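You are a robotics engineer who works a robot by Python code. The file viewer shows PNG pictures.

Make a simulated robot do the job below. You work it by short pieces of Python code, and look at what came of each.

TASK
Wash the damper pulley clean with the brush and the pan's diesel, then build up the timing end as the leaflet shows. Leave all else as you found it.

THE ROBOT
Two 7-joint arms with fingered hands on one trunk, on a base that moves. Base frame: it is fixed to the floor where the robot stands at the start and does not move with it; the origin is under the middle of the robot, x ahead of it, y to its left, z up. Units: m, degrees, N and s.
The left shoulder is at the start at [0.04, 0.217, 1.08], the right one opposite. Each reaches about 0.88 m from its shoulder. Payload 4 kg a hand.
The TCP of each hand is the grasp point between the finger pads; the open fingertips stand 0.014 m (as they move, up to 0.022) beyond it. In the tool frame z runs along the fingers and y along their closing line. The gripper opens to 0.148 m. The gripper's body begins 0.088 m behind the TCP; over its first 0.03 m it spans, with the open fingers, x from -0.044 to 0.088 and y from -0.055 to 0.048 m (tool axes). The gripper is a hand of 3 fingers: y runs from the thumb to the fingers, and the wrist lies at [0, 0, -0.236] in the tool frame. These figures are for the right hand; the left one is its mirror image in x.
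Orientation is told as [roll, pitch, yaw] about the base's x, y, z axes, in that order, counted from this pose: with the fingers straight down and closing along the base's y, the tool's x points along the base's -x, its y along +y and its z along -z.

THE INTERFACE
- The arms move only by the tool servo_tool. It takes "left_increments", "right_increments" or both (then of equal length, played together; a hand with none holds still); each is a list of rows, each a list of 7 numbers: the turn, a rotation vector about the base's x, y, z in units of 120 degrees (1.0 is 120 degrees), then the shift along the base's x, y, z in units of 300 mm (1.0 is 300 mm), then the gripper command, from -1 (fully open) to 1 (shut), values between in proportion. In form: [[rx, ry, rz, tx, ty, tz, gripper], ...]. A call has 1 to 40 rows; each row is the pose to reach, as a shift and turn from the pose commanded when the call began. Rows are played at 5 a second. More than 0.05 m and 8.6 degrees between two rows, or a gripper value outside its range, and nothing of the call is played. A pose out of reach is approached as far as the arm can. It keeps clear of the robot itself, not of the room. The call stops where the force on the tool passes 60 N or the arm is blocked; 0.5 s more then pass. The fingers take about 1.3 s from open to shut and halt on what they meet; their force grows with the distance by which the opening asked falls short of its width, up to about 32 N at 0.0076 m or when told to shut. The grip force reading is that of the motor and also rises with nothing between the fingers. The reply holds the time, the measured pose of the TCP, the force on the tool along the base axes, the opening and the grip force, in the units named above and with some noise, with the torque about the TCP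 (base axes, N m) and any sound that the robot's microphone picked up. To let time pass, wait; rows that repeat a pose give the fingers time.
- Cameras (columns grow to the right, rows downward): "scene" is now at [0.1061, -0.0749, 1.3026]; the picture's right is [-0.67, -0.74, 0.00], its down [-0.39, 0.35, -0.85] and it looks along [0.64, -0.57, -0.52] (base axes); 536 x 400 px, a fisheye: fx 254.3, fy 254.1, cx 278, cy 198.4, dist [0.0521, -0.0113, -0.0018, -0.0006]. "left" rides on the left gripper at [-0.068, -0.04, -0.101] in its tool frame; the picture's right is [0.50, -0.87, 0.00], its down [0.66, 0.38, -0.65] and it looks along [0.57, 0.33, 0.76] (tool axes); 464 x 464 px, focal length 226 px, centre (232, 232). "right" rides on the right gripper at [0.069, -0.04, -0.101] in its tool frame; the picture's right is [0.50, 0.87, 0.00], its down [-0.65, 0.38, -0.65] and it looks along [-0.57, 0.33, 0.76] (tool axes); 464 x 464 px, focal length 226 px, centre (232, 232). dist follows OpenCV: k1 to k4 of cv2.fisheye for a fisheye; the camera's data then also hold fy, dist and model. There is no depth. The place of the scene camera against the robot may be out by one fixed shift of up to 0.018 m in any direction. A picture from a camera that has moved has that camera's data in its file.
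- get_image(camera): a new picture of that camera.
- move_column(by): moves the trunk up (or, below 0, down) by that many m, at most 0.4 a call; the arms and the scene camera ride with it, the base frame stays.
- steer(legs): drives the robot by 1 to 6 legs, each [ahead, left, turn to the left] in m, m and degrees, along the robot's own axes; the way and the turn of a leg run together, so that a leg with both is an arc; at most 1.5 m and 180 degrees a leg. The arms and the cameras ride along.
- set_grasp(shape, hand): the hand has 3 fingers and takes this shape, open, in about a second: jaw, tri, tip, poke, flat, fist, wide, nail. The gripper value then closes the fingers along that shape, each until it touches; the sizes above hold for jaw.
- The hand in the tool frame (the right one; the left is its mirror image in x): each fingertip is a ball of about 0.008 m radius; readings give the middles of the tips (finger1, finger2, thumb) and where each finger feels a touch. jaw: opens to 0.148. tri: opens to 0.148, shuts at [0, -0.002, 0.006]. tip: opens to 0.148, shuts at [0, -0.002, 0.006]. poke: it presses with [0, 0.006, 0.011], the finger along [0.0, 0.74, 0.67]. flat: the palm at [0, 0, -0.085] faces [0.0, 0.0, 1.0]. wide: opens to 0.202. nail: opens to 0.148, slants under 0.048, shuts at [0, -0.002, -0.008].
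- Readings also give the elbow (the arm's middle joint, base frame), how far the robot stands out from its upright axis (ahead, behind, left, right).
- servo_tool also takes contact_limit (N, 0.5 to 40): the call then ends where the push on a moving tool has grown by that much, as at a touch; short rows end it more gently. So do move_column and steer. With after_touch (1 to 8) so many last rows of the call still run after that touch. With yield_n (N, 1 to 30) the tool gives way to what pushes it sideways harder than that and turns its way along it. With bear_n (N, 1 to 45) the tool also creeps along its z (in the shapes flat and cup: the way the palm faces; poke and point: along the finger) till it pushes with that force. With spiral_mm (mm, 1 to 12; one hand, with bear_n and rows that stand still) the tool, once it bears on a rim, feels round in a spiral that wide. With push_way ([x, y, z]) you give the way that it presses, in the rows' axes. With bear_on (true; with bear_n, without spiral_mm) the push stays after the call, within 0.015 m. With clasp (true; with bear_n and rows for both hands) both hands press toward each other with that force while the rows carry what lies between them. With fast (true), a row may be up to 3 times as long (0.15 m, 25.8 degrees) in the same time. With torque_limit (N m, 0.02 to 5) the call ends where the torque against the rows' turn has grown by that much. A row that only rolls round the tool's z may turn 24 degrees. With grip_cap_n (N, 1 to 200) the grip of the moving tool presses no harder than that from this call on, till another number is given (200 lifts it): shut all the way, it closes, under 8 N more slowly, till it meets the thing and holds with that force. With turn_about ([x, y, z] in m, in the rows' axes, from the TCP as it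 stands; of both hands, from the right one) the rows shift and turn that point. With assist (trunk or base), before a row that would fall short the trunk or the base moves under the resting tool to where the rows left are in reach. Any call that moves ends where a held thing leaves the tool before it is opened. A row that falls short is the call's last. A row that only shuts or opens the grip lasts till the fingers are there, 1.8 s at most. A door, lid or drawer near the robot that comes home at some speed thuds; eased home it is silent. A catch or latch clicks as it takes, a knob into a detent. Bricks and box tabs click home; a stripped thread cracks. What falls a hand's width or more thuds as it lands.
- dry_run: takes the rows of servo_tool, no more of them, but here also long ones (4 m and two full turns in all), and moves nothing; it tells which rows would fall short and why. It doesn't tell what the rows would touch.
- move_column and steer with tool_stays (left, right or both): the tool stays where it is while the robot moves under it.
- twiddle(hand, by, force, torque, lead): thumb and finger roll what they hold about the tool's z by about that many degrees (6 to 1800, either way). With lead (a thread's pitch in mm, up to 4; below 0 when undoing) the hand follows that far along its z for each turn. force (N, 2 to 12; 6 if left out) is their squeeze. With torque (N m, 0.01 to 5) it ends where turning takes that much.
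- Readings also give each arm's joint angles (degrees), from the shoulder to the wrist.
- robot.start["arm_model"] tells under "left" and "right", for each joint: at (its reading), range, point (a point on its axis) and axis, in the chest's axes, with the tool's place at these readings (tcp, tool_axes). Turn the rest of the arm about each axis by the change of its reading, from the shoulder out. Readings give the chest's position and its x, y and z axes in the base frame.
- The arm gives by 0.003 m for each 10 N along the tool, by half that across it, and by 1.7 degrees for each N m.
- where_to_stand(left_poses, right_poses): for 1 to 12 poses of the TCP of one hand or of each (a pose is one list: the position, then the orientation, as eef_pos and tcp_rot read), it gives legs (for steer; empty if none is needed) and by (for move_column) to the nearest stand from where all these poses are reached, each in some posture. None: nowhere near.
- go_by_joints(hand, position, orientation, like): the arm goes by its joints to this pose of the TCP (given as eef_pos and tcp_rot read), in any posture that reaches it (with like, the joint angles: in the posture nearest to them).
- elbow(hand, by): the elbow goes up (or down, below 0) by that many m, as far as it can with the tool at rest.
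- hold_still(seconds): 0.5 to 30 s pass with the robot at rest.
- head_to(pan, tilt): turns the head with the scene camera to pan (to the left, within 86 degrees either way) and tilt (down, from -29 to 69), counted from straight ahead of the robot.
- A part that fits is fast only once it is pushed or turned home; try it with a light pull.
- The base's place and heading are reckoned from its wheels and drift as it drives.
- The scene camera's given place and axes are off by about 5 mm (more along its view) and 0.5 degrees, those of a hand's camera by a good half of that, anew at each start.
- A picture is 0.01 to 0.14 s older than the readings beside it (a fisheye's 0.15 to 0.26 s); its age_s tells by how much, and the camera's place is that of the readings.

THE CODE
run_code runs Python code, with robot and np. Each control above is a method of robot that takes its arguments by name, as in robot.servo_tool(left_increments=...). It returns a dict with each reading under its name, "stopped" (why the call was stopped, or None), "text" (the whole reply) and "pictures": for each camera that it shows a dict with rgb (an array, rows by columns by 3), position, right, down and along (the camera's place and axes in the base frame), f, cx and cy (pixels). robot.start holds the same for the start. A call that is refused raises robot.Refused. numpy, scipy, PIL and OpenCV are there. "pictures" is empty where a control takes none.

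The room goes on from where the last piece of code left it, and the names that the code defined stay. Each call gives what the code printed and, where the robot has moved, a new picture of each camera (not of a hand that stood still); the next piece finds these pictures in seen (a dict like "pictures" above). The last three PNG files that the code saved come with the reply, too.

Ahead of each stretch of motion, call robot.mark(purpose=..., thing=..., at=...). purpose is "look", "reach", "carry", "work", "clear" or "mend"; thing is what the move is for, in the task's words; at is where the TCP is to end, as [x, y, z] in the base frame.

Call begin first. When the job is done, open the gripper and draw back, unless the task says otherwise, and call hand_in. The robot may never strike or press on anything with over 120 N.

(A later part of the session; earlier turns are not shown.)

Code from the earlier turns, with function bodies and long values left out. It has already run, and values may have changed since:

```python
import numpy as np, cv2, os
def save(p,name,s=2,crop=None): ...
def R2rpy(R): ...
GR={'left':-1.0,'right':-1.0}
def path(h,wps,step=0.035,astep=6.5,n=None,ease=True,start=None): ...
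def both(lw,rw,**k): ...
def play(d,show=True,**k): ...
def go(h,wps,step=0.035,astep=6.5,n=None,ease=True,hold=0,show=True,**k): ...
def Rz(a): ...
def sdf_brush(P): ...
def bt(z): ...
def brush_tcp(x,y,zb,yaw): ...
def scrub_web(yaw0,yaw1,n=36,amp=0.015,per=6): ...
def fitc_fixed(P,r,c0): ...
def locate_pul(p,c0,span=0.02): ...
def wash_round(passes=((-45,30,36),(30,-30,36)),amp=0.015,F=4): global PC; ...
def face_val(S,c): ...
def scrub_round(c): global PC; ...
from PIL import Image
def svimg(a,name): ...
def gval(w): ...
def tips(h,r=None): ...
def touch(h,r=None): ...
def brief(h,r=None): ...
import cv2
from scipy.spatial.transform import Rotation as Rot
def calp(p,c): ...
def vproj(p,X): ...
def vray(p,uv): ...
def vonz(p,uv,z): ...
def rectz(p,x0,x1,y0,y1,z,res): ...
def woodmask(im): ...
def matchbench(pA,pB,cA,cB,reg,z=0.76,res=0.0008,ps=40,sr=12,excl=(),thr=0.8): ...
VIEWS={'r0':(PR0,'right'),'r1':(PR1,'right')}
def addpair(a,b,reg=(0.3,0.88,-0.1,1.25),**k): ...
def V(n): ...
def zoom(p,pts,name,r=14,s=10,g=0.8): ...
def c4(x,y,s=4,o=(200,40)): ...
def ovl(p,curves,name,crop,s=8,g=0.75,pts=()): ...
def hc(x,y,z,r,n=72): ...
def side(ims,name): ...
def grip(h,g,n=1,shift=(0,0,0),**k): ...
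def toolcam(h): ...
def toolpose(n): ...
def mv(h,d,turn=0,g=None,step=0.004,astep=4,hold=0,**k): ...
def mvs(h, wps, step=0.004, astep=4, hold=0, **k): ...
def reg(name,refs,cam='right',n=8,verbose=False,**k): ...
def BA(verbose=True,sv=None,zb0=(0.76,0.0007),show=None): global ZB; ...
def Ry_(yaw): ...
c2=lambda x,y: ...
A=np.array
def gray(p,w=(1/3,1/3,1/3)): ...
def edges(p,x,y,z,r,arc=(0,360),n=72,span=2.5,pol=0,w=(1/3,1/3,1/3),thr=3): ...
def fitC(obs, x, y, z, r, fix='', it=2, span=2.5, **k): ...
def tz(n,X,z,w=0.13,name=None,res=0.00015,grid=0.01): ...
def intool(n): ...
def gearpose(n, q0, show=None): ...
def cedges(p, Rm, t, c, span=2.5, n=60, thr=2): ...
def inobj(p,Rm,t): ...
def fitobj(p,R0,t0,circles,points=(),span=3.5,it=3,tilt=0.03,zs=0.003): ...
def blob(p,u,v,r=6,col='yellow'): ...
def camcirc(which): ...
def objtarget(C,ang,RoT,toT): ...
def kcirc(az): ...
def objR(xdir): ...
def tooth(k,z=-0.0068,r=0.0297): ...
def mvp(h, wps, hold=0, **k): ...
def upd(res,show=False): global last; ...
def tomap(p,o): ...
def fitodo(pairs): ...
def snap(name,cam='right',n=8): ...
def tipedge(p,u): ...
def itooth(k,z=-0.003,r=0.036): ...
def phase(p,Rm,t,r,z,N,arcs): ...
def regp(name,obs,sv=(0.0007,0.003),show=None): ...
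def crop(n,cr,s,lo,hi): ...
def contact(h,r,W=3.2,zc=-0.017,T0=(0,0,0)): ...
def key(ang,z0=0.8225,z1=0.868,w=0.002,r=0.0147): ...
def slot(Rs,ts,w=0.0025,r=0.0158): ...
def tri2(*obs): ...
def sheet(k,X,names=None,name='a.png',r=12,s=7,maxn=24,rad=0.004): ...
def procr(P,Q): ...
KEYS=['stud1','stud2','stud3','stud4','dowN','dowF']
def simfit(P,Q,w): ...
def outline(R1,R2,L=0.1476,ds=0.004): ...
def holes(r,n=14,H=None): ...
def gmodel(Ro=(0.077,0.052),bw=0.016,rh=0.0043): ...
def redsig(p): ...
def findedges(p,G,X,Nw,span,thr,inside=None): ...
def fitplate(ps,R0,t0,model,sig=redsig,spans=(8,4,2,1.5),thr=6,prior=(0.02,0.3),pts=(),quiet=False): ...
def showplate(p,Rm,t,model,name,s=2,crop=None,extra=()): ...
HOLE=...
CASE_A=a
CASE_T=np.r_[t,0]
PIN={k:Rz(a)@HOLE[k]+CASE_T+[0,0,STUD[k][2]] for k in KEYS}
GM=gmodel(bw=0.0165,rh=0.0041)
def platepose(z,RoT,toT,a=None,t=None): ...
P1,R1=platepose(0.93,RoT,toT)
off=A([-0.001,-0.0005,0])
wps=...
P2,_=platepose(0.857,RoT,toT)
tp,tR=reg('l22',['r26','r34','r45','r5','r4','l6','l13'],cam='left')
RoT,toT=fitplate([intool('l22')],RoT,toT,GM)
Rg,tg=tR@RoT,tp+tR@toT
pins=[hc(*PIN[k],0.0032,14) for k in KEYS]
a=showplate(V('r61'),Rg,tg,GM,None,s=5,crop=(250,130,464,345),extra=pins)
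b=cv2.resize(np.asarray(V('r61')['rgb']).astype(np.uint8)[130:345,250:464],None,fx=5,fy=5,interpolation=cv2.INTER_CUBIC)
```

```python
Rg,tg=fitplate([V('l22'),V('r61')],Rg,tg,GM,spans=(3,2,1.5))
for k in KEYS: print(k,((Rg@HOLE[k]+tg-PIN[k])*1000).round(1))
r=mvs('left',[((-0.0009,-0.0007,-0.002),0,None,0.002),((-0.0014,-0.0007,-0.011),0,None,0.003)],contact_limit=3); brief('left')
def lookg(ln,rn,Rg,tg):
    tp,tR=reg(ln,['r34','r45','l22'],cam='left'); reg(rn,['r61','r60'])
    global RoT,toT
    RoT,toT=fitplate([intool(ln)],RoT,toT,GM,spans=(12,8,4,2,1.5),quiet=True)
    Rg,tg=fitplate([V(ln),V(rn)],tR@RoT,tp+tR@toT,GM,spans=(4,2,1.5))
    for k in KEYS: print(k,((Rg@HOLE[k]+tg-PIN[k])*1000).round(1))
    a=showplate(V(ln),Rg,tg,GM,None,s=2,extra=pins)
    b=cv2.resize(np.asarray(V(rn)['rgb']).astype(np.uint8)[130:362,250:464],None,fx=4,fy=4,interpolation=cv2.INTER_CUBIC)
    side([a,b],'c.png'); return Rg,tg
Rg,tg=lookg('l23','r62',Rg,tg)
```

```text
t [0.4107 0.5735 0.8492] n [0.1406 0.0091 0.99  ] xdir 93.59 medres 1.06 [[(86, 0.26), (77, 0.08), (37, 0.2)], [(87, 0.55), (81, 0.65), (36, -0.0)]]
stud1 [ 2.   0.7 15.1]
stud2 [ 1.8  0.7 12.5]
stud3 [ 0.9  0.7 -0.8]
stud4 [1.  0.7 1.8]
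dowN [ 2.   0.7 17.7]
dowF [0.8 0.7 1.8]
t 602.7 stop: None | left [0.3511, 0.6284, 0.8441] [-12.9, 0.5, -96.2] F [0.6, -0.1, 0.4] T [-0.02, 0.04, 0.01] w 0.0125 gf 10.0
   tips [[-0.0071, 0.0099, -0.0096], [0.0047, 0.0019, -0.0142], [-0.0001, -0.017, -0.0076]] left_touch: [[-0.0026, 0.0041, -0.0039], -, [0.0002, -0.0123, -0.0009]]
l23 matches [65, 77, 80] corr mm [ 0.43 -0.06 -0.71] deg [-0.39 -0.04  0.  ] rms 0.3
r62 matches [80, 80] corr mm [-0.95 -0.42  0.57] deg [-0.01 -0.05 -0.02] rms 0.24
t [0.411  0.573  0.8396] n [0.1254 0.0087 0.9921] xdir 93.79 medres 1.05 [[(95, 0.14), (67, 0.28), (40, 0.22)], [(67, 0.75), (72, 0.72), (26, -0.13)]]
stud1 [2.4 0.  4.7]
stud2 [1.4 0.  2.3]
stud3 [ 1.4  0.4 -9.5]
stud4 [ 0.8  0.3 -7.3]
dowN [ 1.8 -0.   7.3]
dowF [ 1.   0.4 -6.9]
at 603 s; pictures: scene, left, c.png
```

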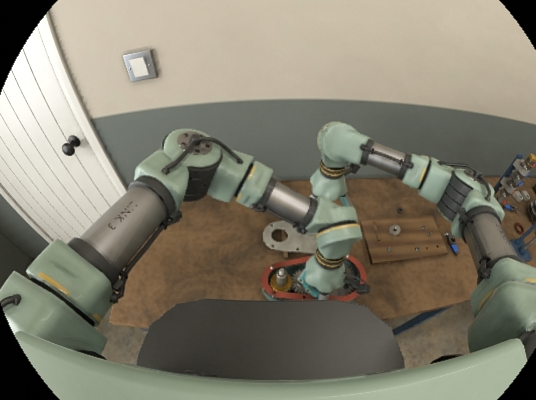

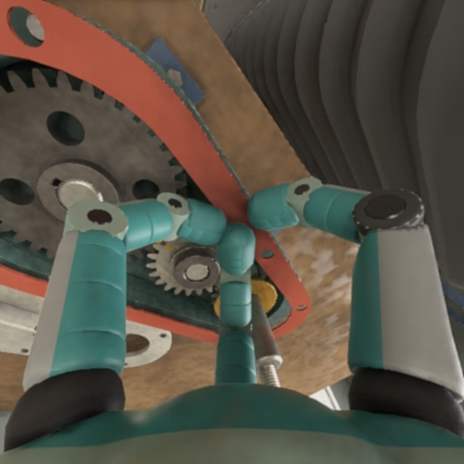

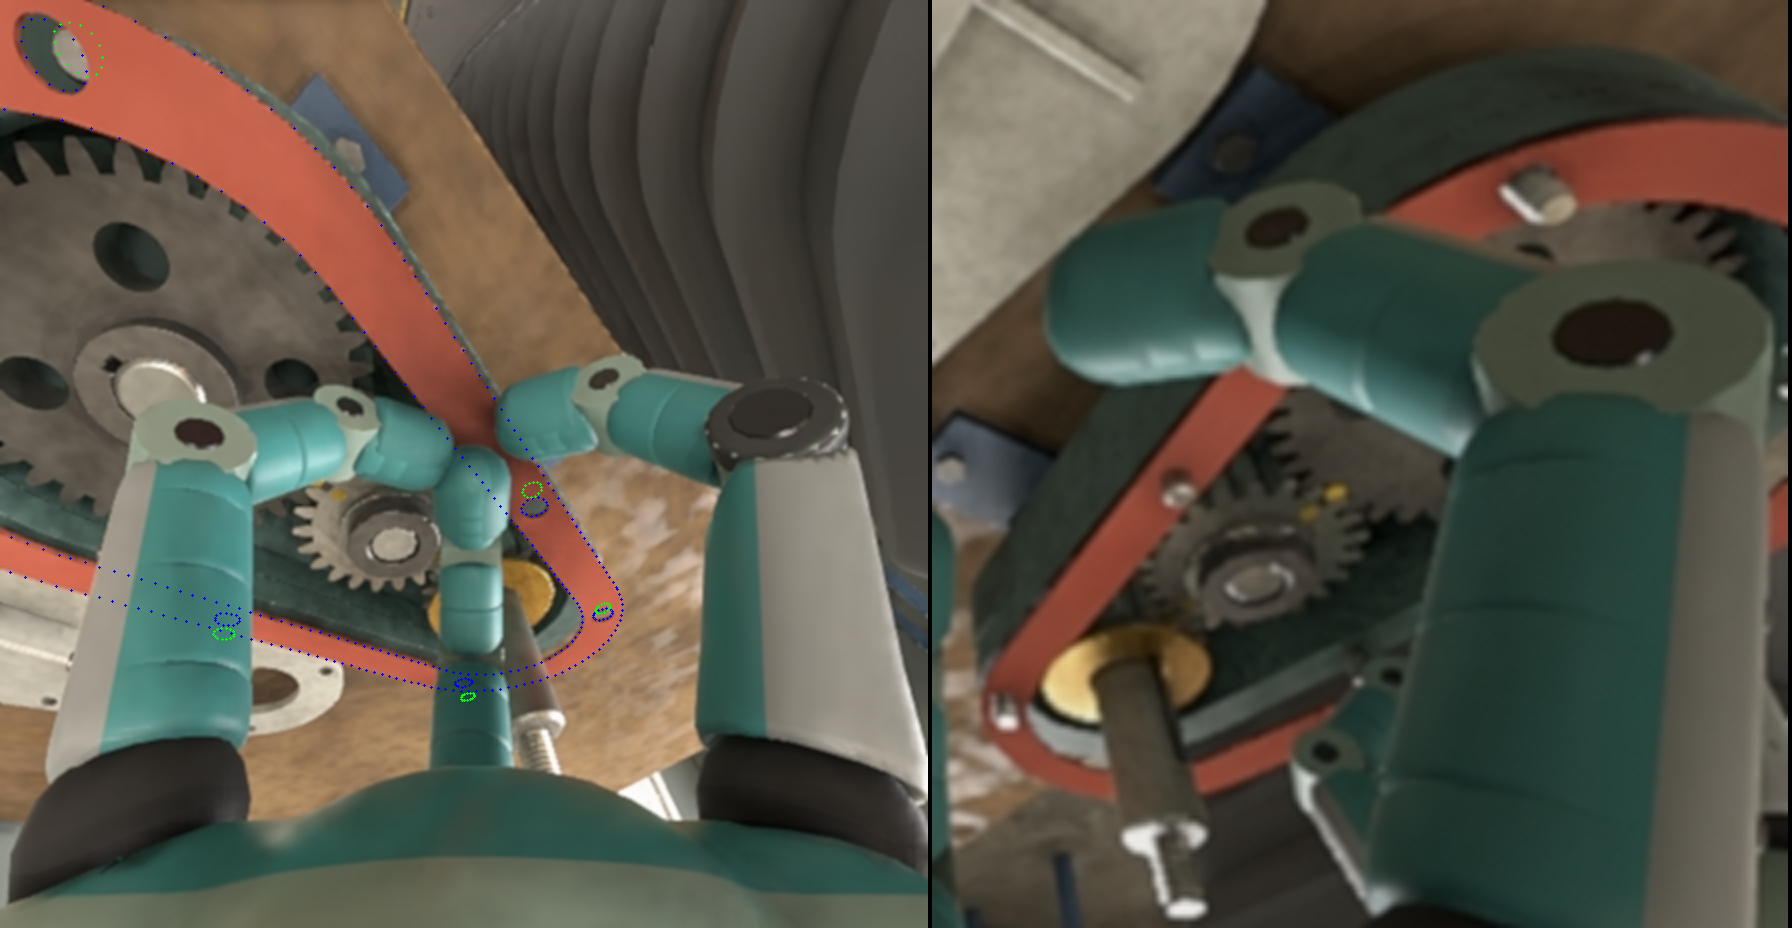

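```python
robot.mark(purpose='work',thing='gasket',at=[0.350,0.628,0.828])
ax=A([0.06,-1,0]); ax/=np.linalg.norm(ax); c=A([0.114,0,-0.0135])
wp=[]
for th in [1.2,2.4,3.6,4.8,6.0,7.2]:
    Rr=Rot.from_rotvec(ax*np.radians(th)); wp.append((c-Rr.apply(c)+A([-0.0008,0,0]),ax*th,None,0.004))
print(wp[-1])
r=mvp('left',wp,contact_limit=3); brief('left')
Rg,tg=lookg('l24','r63',Rg,tg)
```

```text
(array([-0.0016, -0.    , -0.0144]), array([ 0.4312, -7.1871,  0.    ]), None, 0.004)
t 604.3 stop: stopped in row 5 (left hand): the force on the tool changed by as much as was asked; the commanded pose now lies on the row's line, as far along as the tool got | left [0.3468, 0.629, 0.8359] [-8.8, 1.3, -96.3] F [-5.2, 0.5, -0.4] T [0.0, 0.01, -0.02] w 0.0077 gf 9.8
   tips [[-0.0046, 0.0039, -0.0116], [0.0066, -0.0005, -0.0121], [0.0007, -0.0132, -0.009]] left_touch: [-, -, [-0.0001, -0.008, -0.0021]]
   | stopped in row 5 (left hand): the force on the tool changed by as much as was asked; the commanded pose now lies on the row's line, as far along as the tool got
l24 matches [80, 80, 80] corr mm [ 1.04 -0.33  0.18] deg [-0.24 -0.13 -0.06] rms 0.26
r63 matches [80, 80] corr mm [-0.89 -0.37  0.59] deg [-0.01 -0.05 -0.03] rms 0.26
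t [0.4107 0.5731 0.8335] n [ 0.0917 -0.004   0.9958] xdir 93.69 medres 1.24 [[(85, 0.43), (75, 0.18), (25, 0.02)], [(93, 0.39), (74, 1.06), (31, 0.22)]]
stud1 [ 1.8  0.1 -3.8]
stud2 [ 1.3  0.1 -3.4]
stud3 [  1.3   0.4 -14. ]
stud4 [  0.9   0.3 -10.3]
dowN [1.5 0.1 0.3]
dowF [  1.1   0.4 -10.3]
at 605 s; pictures: scene, left, c.png
```

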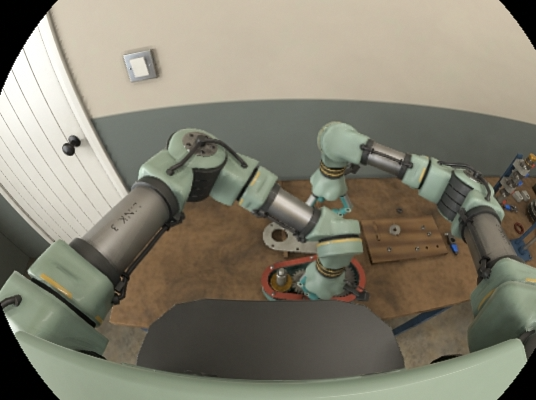

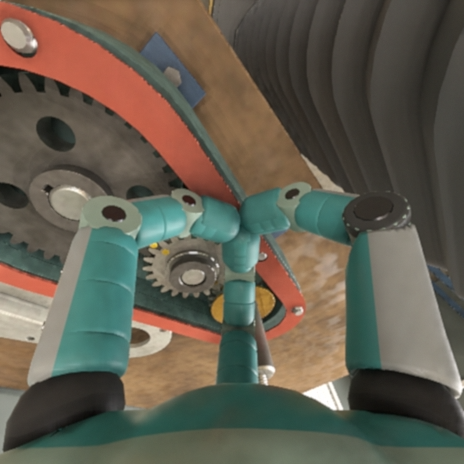

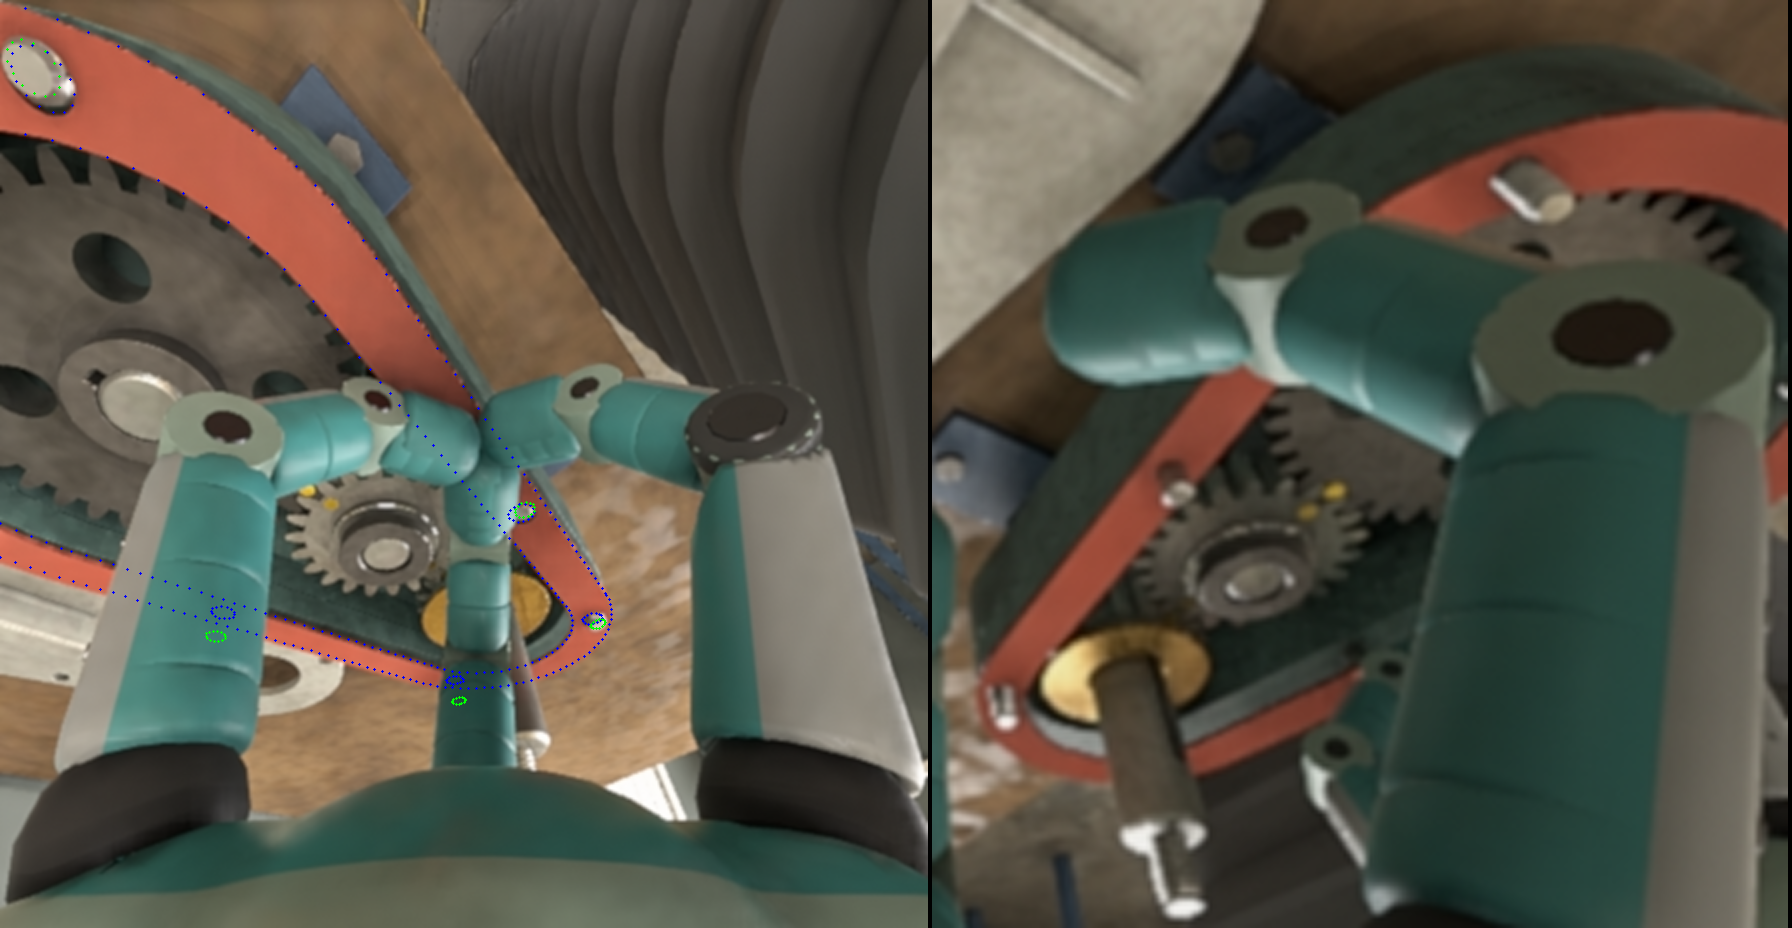

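```python
r=mvp('left',[((0,0,0.001),(0,0,0),gval(0.02),0.004),((0.002,0,0.004),(0,0,0),gval(0.028),0.002)],hold=1); brief('left')
def lookg2(ln,rn,Rg,tg):
    tp,tR=reg(ln,['r34','r45','l22'],cam='left'); reg(rn,['r61','r60'])
    Rg,tg=fitplate([V(ln),V(rn)],Rg,tg,GM,spans=(12,8,4,2,1.5))
    print([(k,((Rg@HOLE[k]+tg-PIN[k]*[1,1,0]-[0,0,0.8255])*1000).round(1)) for k in KEYS])
    a=showplate(V(ln),Rg,tg,GM,None,s=2,extra=pins)
    b=cv2.resize(np.asarray(V(rn)['rgb']).astype(np.uint8)[130:362,250:464],None,fx=4,fy=4,interpolation=cv2.INTER_CUBIC)
    side([a,b],'c.png'); return Rg,tg
Rg,tg=lookg2('l25','r64',Rz(CASE_A),CASE_T+[0.001,0,0.829])
```

```text
t 605.9 stop: None | left [0.3493, 0.6272, 0.8407] [-8.4, 1.4, -96.2] F [-0.4, 0.3, 0.2] T [0.01, 0.0, -0.02] w 0.0268 gf 0.0
   tips [[-0.0195, 0.0112, -0.0081], [0.0192, 0.011, -0.0085], [0.0005, -0.0215, -0.0083]] left no touch
l25 matches [80, 80, 80] corr mm [ 0.46 -0.53  0.03] deg [-0.26 -0.06 -0.02] rms 0.25
r64 matches [80, 80] corr mm [-1.02 -0.31  0.57] deg [-0.02 -0.03 -0.03] rms 0.23
t [0.4105 0.5729 0.8276] n [ 0.0006 -0.0024  1.    ] xdir 93.66 medres 1.14 [[(91, 0.25), (97, 0.21), (25, 0.07)], [(89, 0.75), (61, 1.11), (28, -0.0)]]
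[('stud1', array([ 1.3, -0.1,  2. ])), ('stud2', array([ 1. , -0. ,  2.6])), ('stud3', array([1.3, 0.1, 2. ])), ('stud4', array([1. , 0.1, 2.5])), ('dowN', array([ 1.1, -0.1,  2.4])), ('dowF', array([1.1, 0.1, 2.2]))]
at 606 s; pictures: scene, left, c.png
```

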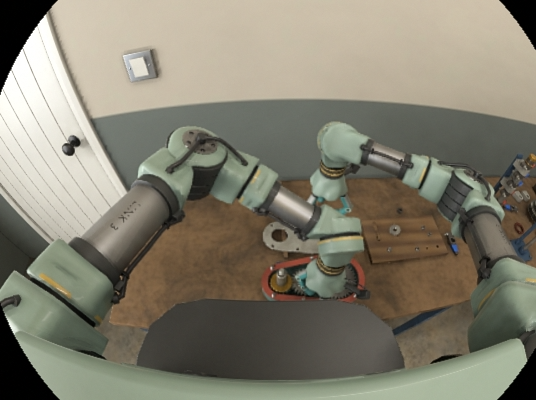

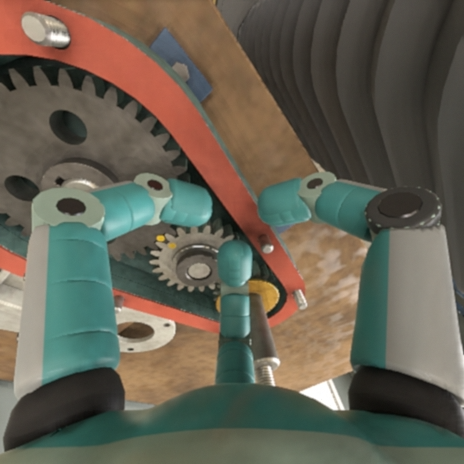

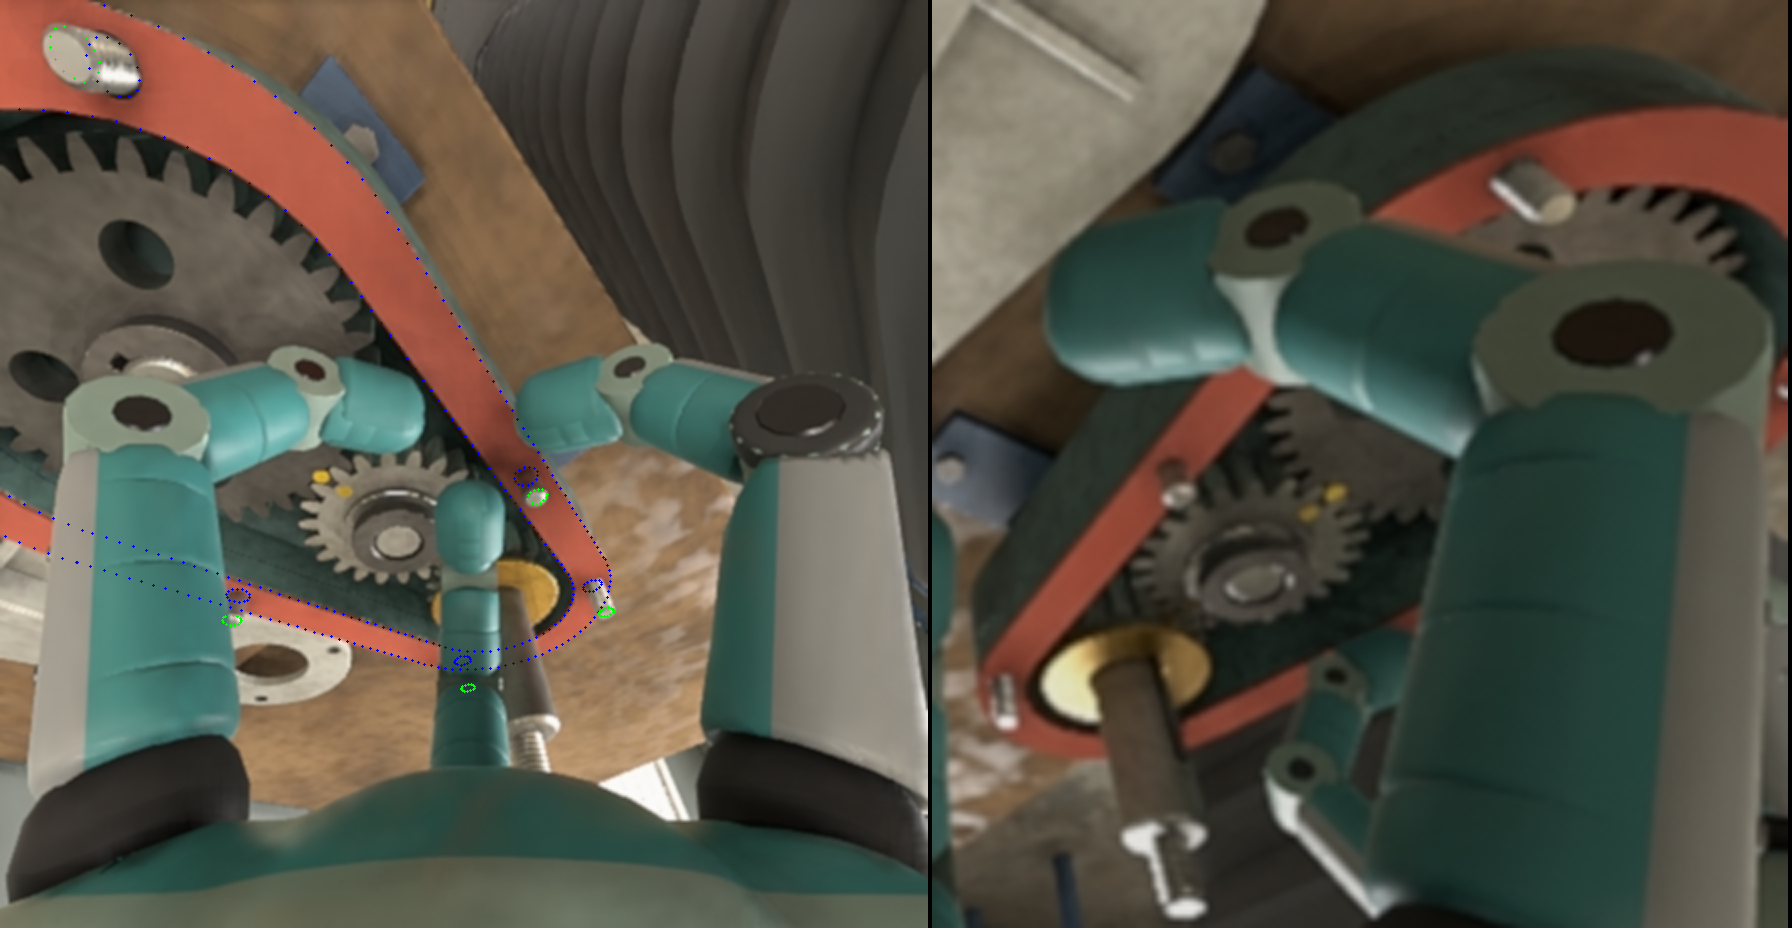

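```python
def brt(p):
    im=np.asarray(p['rgb'],np.float32); return im[...,0]*0.5+im[...,2]*0.5
def cmodel(Ro=(0.077,0.052),rb=0.0245,rh=0.0043):
    a,b=outline(*Ro); c,d=holes(rb,40,{'c':A([0.1476,0,0])}); e,f=holes(rh)
    return np.vstack([a,c,e]),np.vstack([b,d,f]),np.r_[np.zeros(len(a)),np.ones(len(c)),2*np.ones(len(e))].astype(int)
CM=cmodel()
for ns in (['r60'],['r59'],['r64'],['r60','r59','r12']):
    Rc_,tc_=fitplate([V(n) for n in ns],Rz(93.6),A([0.5825,0.5785,0.778]),CM,sig=brt,spans=(5,3,1.5),thr=8)
a=showplate(V('r60'),Rc_,tc_,CM,'c.png',s=3,crop=(110,0,400,280))
# rib corners in the cover frame
q=inobj(V('r60'),Rc_,tc_); print(vonz(q,A([[277,69],[290,77.5],[220.5,173],[229,177.5]]),0.018).round(4))
g=np.mgrid[-0.08:0.21:0.001,-0.08:0.08:0.001].reshape(2,-1).T
from matplotlib.path import Path as MP
```

```text
t [0.5828 0.5788 0.778 ] n [ 0.0065 -0.0009  1.    ] xdir 93.58 medres 0.45 [[(157, 0.0), (27, -0.68), (84, 0.21)]]
t [0.5826 0.5786 0.7784] n [0.0033 0.0006 1.    ] xdir 93.73 medres 0.3 [[(130, 0.01), (35, -0.41), (56, 0.31)]]
t [0.5827 0.5788 0.7781] n [0.0042 0.     1.    ] xdir 93.56 medres 0.36 [[(160, -0.01), (27, -0.66), (84, 0.17)]]
t [0.5826 0.5788 0.778 ] n [-0.0002 -0.0019  1.    ] xdir 93.65 medres 0.44 [[(158, 0.02), (27, -0.61), (84, 0.17)], [(130, 0.15), (35, -0.52), (56, 0.33)], [(114, 0.02), (36, -0.38), (51, 0.03)]]
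[[-0.0419 -0.0073  0.018 ]
 [-0.0426  0.0046  0.018 ]
 [ 0.0532 -0.0045  0.018 ]
 [ 0.0533  0.0052  0.018 ]]
Traceback (most recent call last):
  File "code251", line 13, in <module>
    from matplotlib.path import Path as MP
ModuleNotFoundError: No module named 'matplotlib'
at 606 s; pictures: c.png
```

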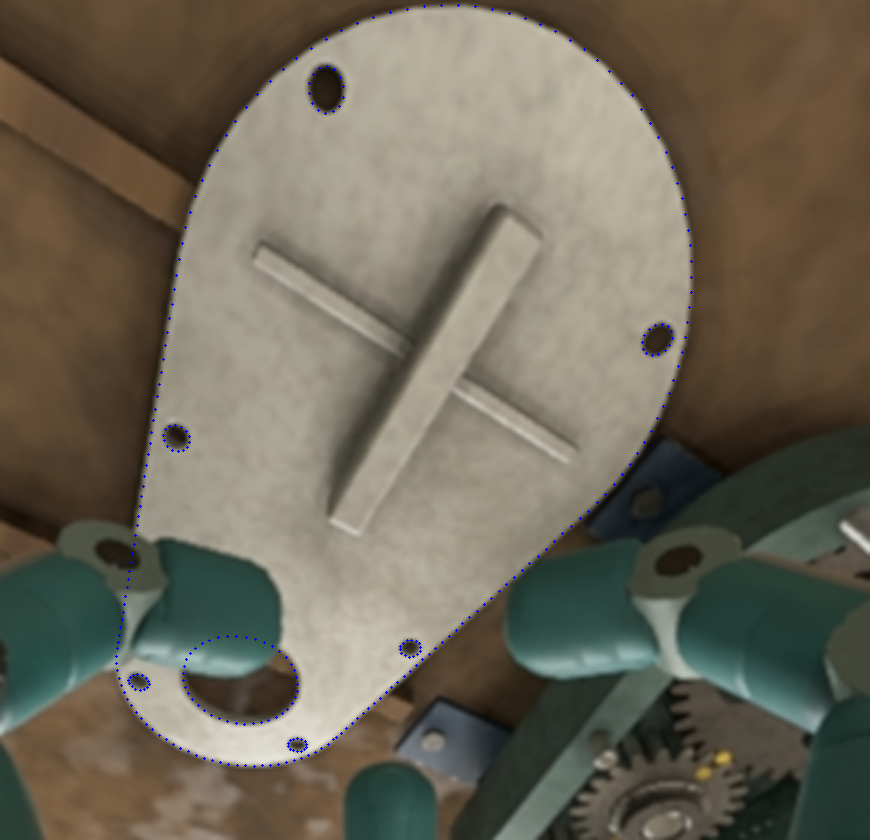

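```python
robot.mark(purpose='reach',thing='timing cover',at=[0.575,0.6115,0.797])
r=upd(robot.set_grasp(shape='jaw',hand='right')); GR['right']=-1
d=both([((0.349,0.635,0.90),[-4,0.7,-95],None),((0.355,0.70,0.95),[0,0,-90],None),((0.40,0.90,0.96),[0,0,-70],gval(0.04))],[((0.5755,0.6113,0.845),[0,0,93.6],gval(0.038)),((0.5749,0.6114,0.812),[0,0,93.6],gval(0.037))],step=0.032)
print(len(d['left_increments']),robot.dry_run(**d)['text'].split('\n')[0])
r=play(d,show=False); brief('right'); brief('left')
tp,tR=reg('r65',['r60','r59','r12','r34']); print(tp,R2rpy(tR))
Rq,tq=fitplate([V('r65')],Rc_,tc_,CM,sig=brt,spans=(5,3,1.5),thr=8); print('tool in cover frame',(Rq.T@(tp-tq)).round(4))
showplate(V('r65'),Rq,tq,CM,'c.png',s=2)
```

```text
13 every row is in reach
t 610.6 stop: None | right [0.5737, 0.6129, 0.8138] [-0.2, -0.1, 93.4] F [-0.3, -0.1, -0.5] T [-0.02, -0.02, 0.01] w 0.0377 gf 0.0
   tips [[0.0226, 0.0132, 0.0057], [-0.0228, 0.0125, 0.0059], [0.0, -0.0272, 0.0064]] right no touch
t 610.6 stop: None | left [0.4019, 0.9026, 0.9594] [0.2, -0.1, -70.3] F [0.4, 0.9, -0.2] T [-0.01, -0.02, 0.01] w 0.0381 gf 0.1
   tips [[-0.024, 0.0144, -0.0081], [0.0241, 0.0143, -0.0086], [-0.0002, -0.0278, -0.0079]] left no touch
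r65 matches [20, 27, 26, 29] corr mm [0.01 0.5  0.13] deg [ 0.05 -0.05 -0.08] rms 1.99
[0.5737 0.6129 0.8138] [-0.1551 -0.0221 93.4032]
t [0.5826 0.5782 0.7786] n [ 0.0026 -0.0005  1.    ] xdir 93.54 medres 0.43 [[(102, 0.02), (37, -0.82), (46, 0.03)]]
tool in cover frame [0.0353 0.0069 0.0352]
at 611 s; pictures: scene, right, left, c.png
```

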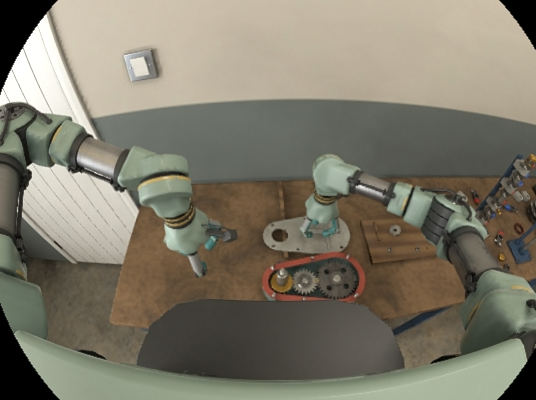

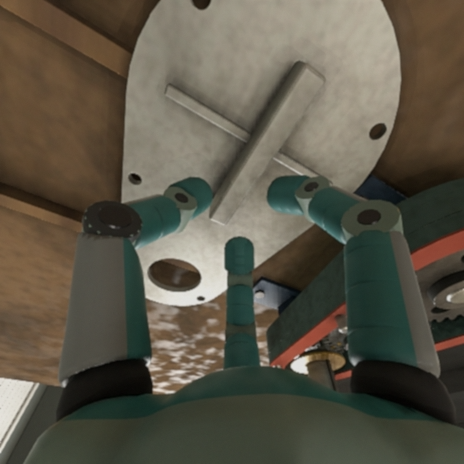

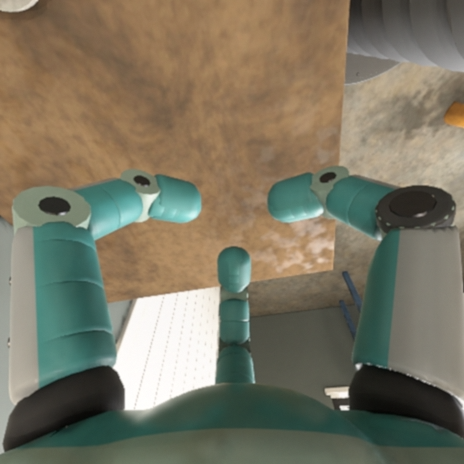

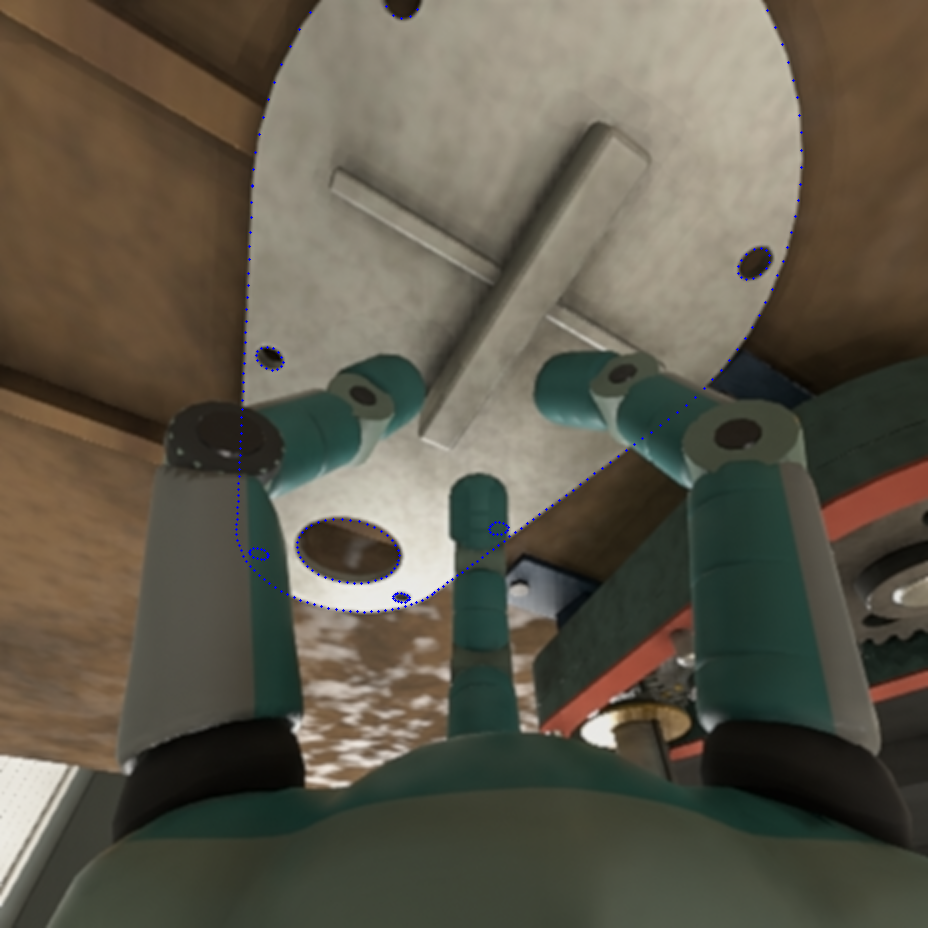

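```python
r=mvs('right',[((0.0018,-0.0012,-0.006),0.15,None,0.006),((0.0018,-0.0012,-0.0175),0.15,None,0.004)],contact_limit=4); brief('right')
r=grip('right',1,1,grip_cap_n=200); brief('right')
robot.mark(purpose='carry',thing='timing cover',at=[0.402,0.606,0.852])
r=mvs('right',[((0,0,0.008),0,None,0.004),((0,0,0.03),0,None,0.011)],hold=2); brief('right')
snap('r66','right'); tp,tR=toolpose('r66')
tp0,tR0=toolpose('r65'); RoT=tR0.T@Rq; toT=tR0.T@(tq-tp0-A([0.0018,-0.0012,-0.0175]))
CM=cmodel(rb=0.0251)
RoT,toT=fitplate([intool('r66')],RoT,toT,CM,sig=brt,spans=(10,5,3,1.5),thr=8)
showplate(intool('r66'),RoT,toT,CM,'c.png',s=2)
```

```text
t 612.2 stop: None | right [0.5747, 0.6112, 0.795] [0.0, -0.1, 94.0] F [1.0, 1.2, 0.7] T [0.0, -0.02, -0.03] w 0.0377 gf 0.1
   tips [[0.0226, 0.0132, 0.0057], [-0.0228, 0.0125, 0.0059], [0.0, -0.0272, 0.0064]] right no touch
t 613.6 stop: None | right [0.5747, 0.6104, 0.793] [0.1, -0.1, 94.0] F [-0.5, -1.3, 0.3] T [0.03, -0.03, -0.02] w 0.0178 gf 0.0
   tips [[0.0113, 0.0085, 0.0079], [-0.0146, 0.0092, 0.0061], [-0.0003, -0.0196, 0.0063]] right_touch: [[0.0109, 0.0022, 0.0084], -, [-0.0001, -0.0129, 0.0063]]
t 615.8 stop: None | right [0.5756, 0.6123, 0.8264] [0.1, 0.0, 94.0] F [0.1, 0.1, -6.2] T [-0.01, 0.07, -0.01] w 0.016 gf 31.7
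   tips [[0.003, 0.0053, 0.0039], [-0.007, 0.0049, 0.0022], [0.0002, -0.0185, 0.0046]] right_touch: [-, -, [0.0004, -0.0135, 0.0048]]
t [ 0.0332 -0.0061  0.0154] n [-0.0595 -0.0106 -0.9982] xdir -177.95 medres 0.47 [[(96, 0.03), (27, -0.67), (45, 0.08)]]
at 616 s; pictures: scene, right, c.png
```

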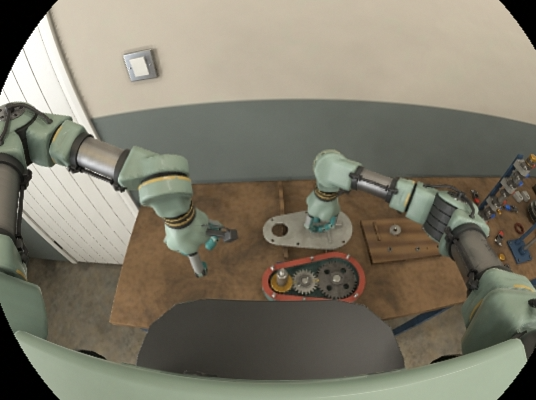

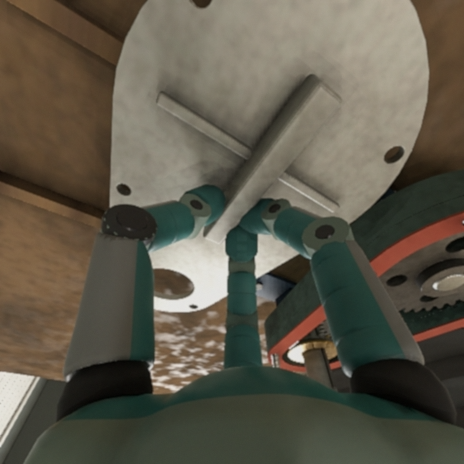

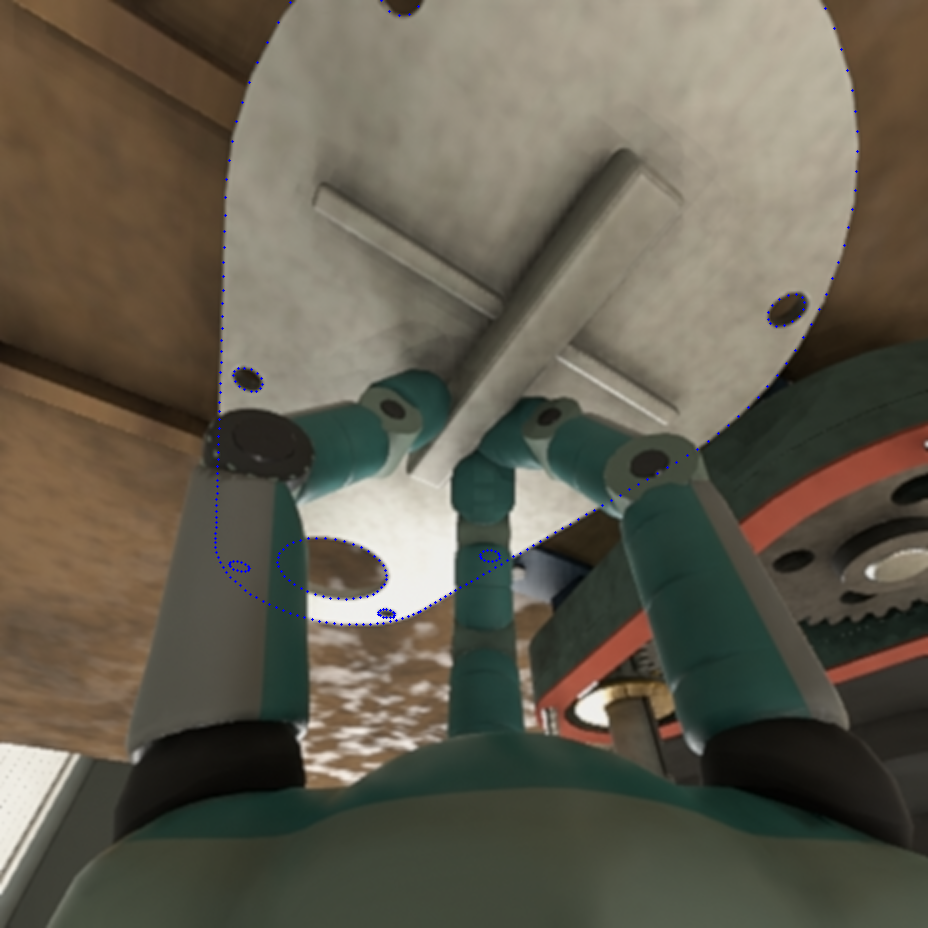

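```python
P1,R1=platepose(0.935,RoT,toT); print(P1,R2rpy(R1))
wps=[((0.562,0.612,0.89),R1,None),((0.505,0.61,0.948),R1,None),(P1,R1,None)]
print(robot.dry_run(right_increments=path('right',wps,step=0.025))['text'].split('\n')[0])
r=go('right',wps,step=0.025,show=False); brief('right')
tp,tR=reg('r67',['r60','r59','r12','r34','r45','r26']); print(tp,R2rpy(tR))
RoT,toT=fitplate([intool('r67')],RoT,toT,CM,sig=brt,spans=(10,5,3,1.5),thr=8)
showplate(V('r67'),tR@RoT,tp+tR@toT,CM,'c.png',s=2,extra=pins+[hc(0.4001,0.7201,0.9003,0.006,14)])
```

```text
[0.3999 0.6042 0.9523] [-0.6103 -3.411  95.6592]
every row is in reach
t 618.8 stop: None | right [0.4, 0.6032, 0.9514] [-0.6, -3.3, 95.3] F [0.0, -0.8, -5.1] T [-0.03, 0.01, 0.01] w 0.0159 gf 31.5
   tips [[0.0014, 0.005, 0.0043], [-0.007, 0.0049, 0.0022], [0.0002, -0.0185, 0.0046]] right_touch: [-, -, [-0.0002, -0.0143, 0.0055]]
r67 matches [13, 4, 80, 24, 49, 2] corr mm [ 0.    0.76 -0.34] deg [-0.1  -0.15  0.03] rms 0.78
[0.3993 0.6049 0.9511] [-0.6364 -3.36   95.1355]
t [ 0.0334 -0.0056  0.0142] n [-0.1056 -0.02   -0.9942] xdir -177.03 medres 0.46 [[(94, 0.05), (27, -0.56), (42, 0.05)]]
at 619 s; pictures: scene, right, c.png
```

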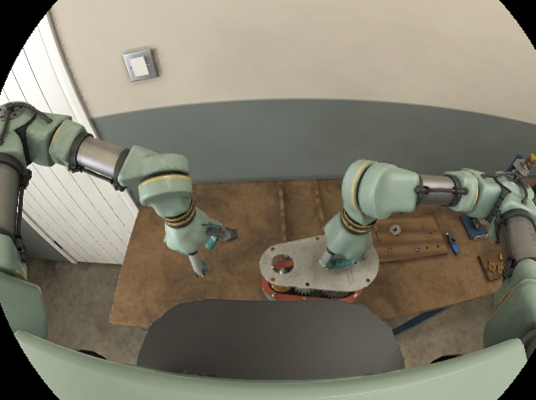

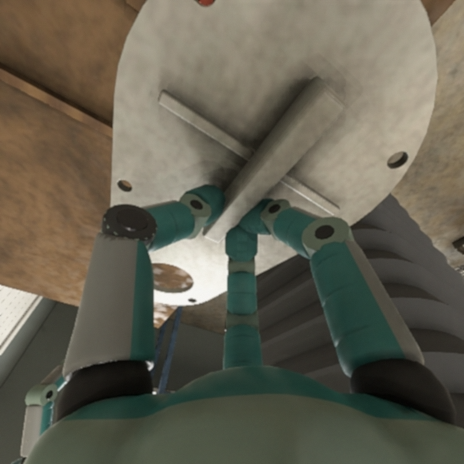

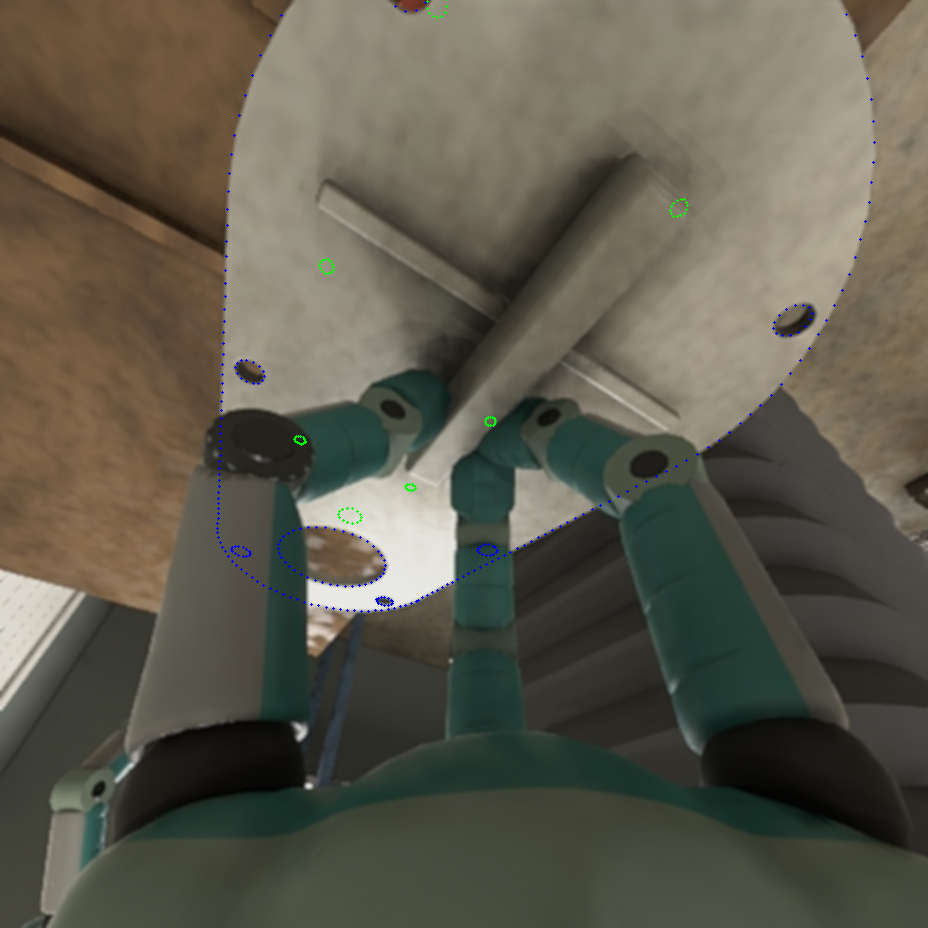

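```python
R66,t66=fitplate([intool('r66')],RoT,toT,CM,sig=brt,spans=(10,5,3,1.5),thr=8,quiet=True)
dR=Rot.from_matrix(RoT@R66.T).as_rotvec(); dt=toT-t66; print(np.degrees(dR),dt)
def pred(f): return Rot.from_rotvec(dR*f).as_matrix()@RoT, toT+dt*f
def relto(h,Pt,Rt,tp,tR):
    return Pt-tp, np.degrees(Rot.from_matrix(Rt@tR.T).as_rotvec())
Rp,tpd=pred(0.7); Pt,Rt=platepose(0.857,Rp,tpd); d,rv=relto('right',Pt,Rt,tp,tR); print(d,rv)
r=mvp('right',[(d*[1,1,0.15],rv,None,0.012),(d*[1,1,0.85],rv,None,0.02),(d,rv,None,0.012)]); brief('right')
def lookc(n,refs=('r34','r45','r12','r60','r67')):
    global RoT,toT,tp,tR
    tp,tR=reg(n,[x for x in refs if x!=n])
    RoT,toT=fitplate([intool(n)],RoT,toT,CM,sig=brt,spans=(12,8,5,3,1.5),thr=8)
    Rg,tg=tR@RoT,tp+tR@toT
    print('n',Rg[:,2].round(4),[(k,((Rg@(HOLE[k]+[0,0,-0.006])+tg-PIN[k])*1000).round(1).tolist()) for k in KEYS])
    showplate(V(n),Rg,tg,CM,'c.png',s=2,extra=pins+[hc(0.4001,0.7201,0.9003,0.006,14)]); return Rg,tg
RoT,toT=Rp,tpd
Rg,tg=lookc('r68')
```

```text
[-0.466   2.6663  0.9387] [ 0.0003  0.0005 -0.0012]
[ 0.0004 -0.0016 -0.0765] [ 4.6245 -0.4222  2.1249]
t 620.5 stop: None | right [0.3987, 0.6024, 0.8752] [-1.5, -7.8, 97.4] F [1.0, -0.3, -4.9] T [-0.06, 0.04, 0.03] w 0.0159 gf 32.0
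   tips [[0.0014, 0.005, 0.0043], [-0.007, 0.0049, 0.0022], [0.0002, -0.0185, 0.0046]] right_touch: [-, -, [0.0001, -0.0136, 0.0055]]
r68 matches [9, 23, 80, 8, 80] corr mm [0.61 0.41 0.98] deg [-0.08 -0.05  0.18] rms 0.66
t [ 0.0337 -0.0055  0.0135] n [-0.1251 -0.0213 -0.9919] xdir -176.91 medres 0.48 [[(91, 0.07), (22, -0.44), (44, -0.02)]]
n [-0.0005 -0.012   0.9999] [('stud1', [0.3, -1.5, 8.8]), ('stud2', [-1.1, -1.5, 11.3]), ('stud3', [0.2, -0.8, 8.9]), ('stud4', [-1.2, -1.0, 11.4]), ('dowN', [-0.6, -1.6, 13.4]), ('dowF', [-0.5, -0.8, 13.1])]
at 621 s; pictures: scene, right, c.png
```

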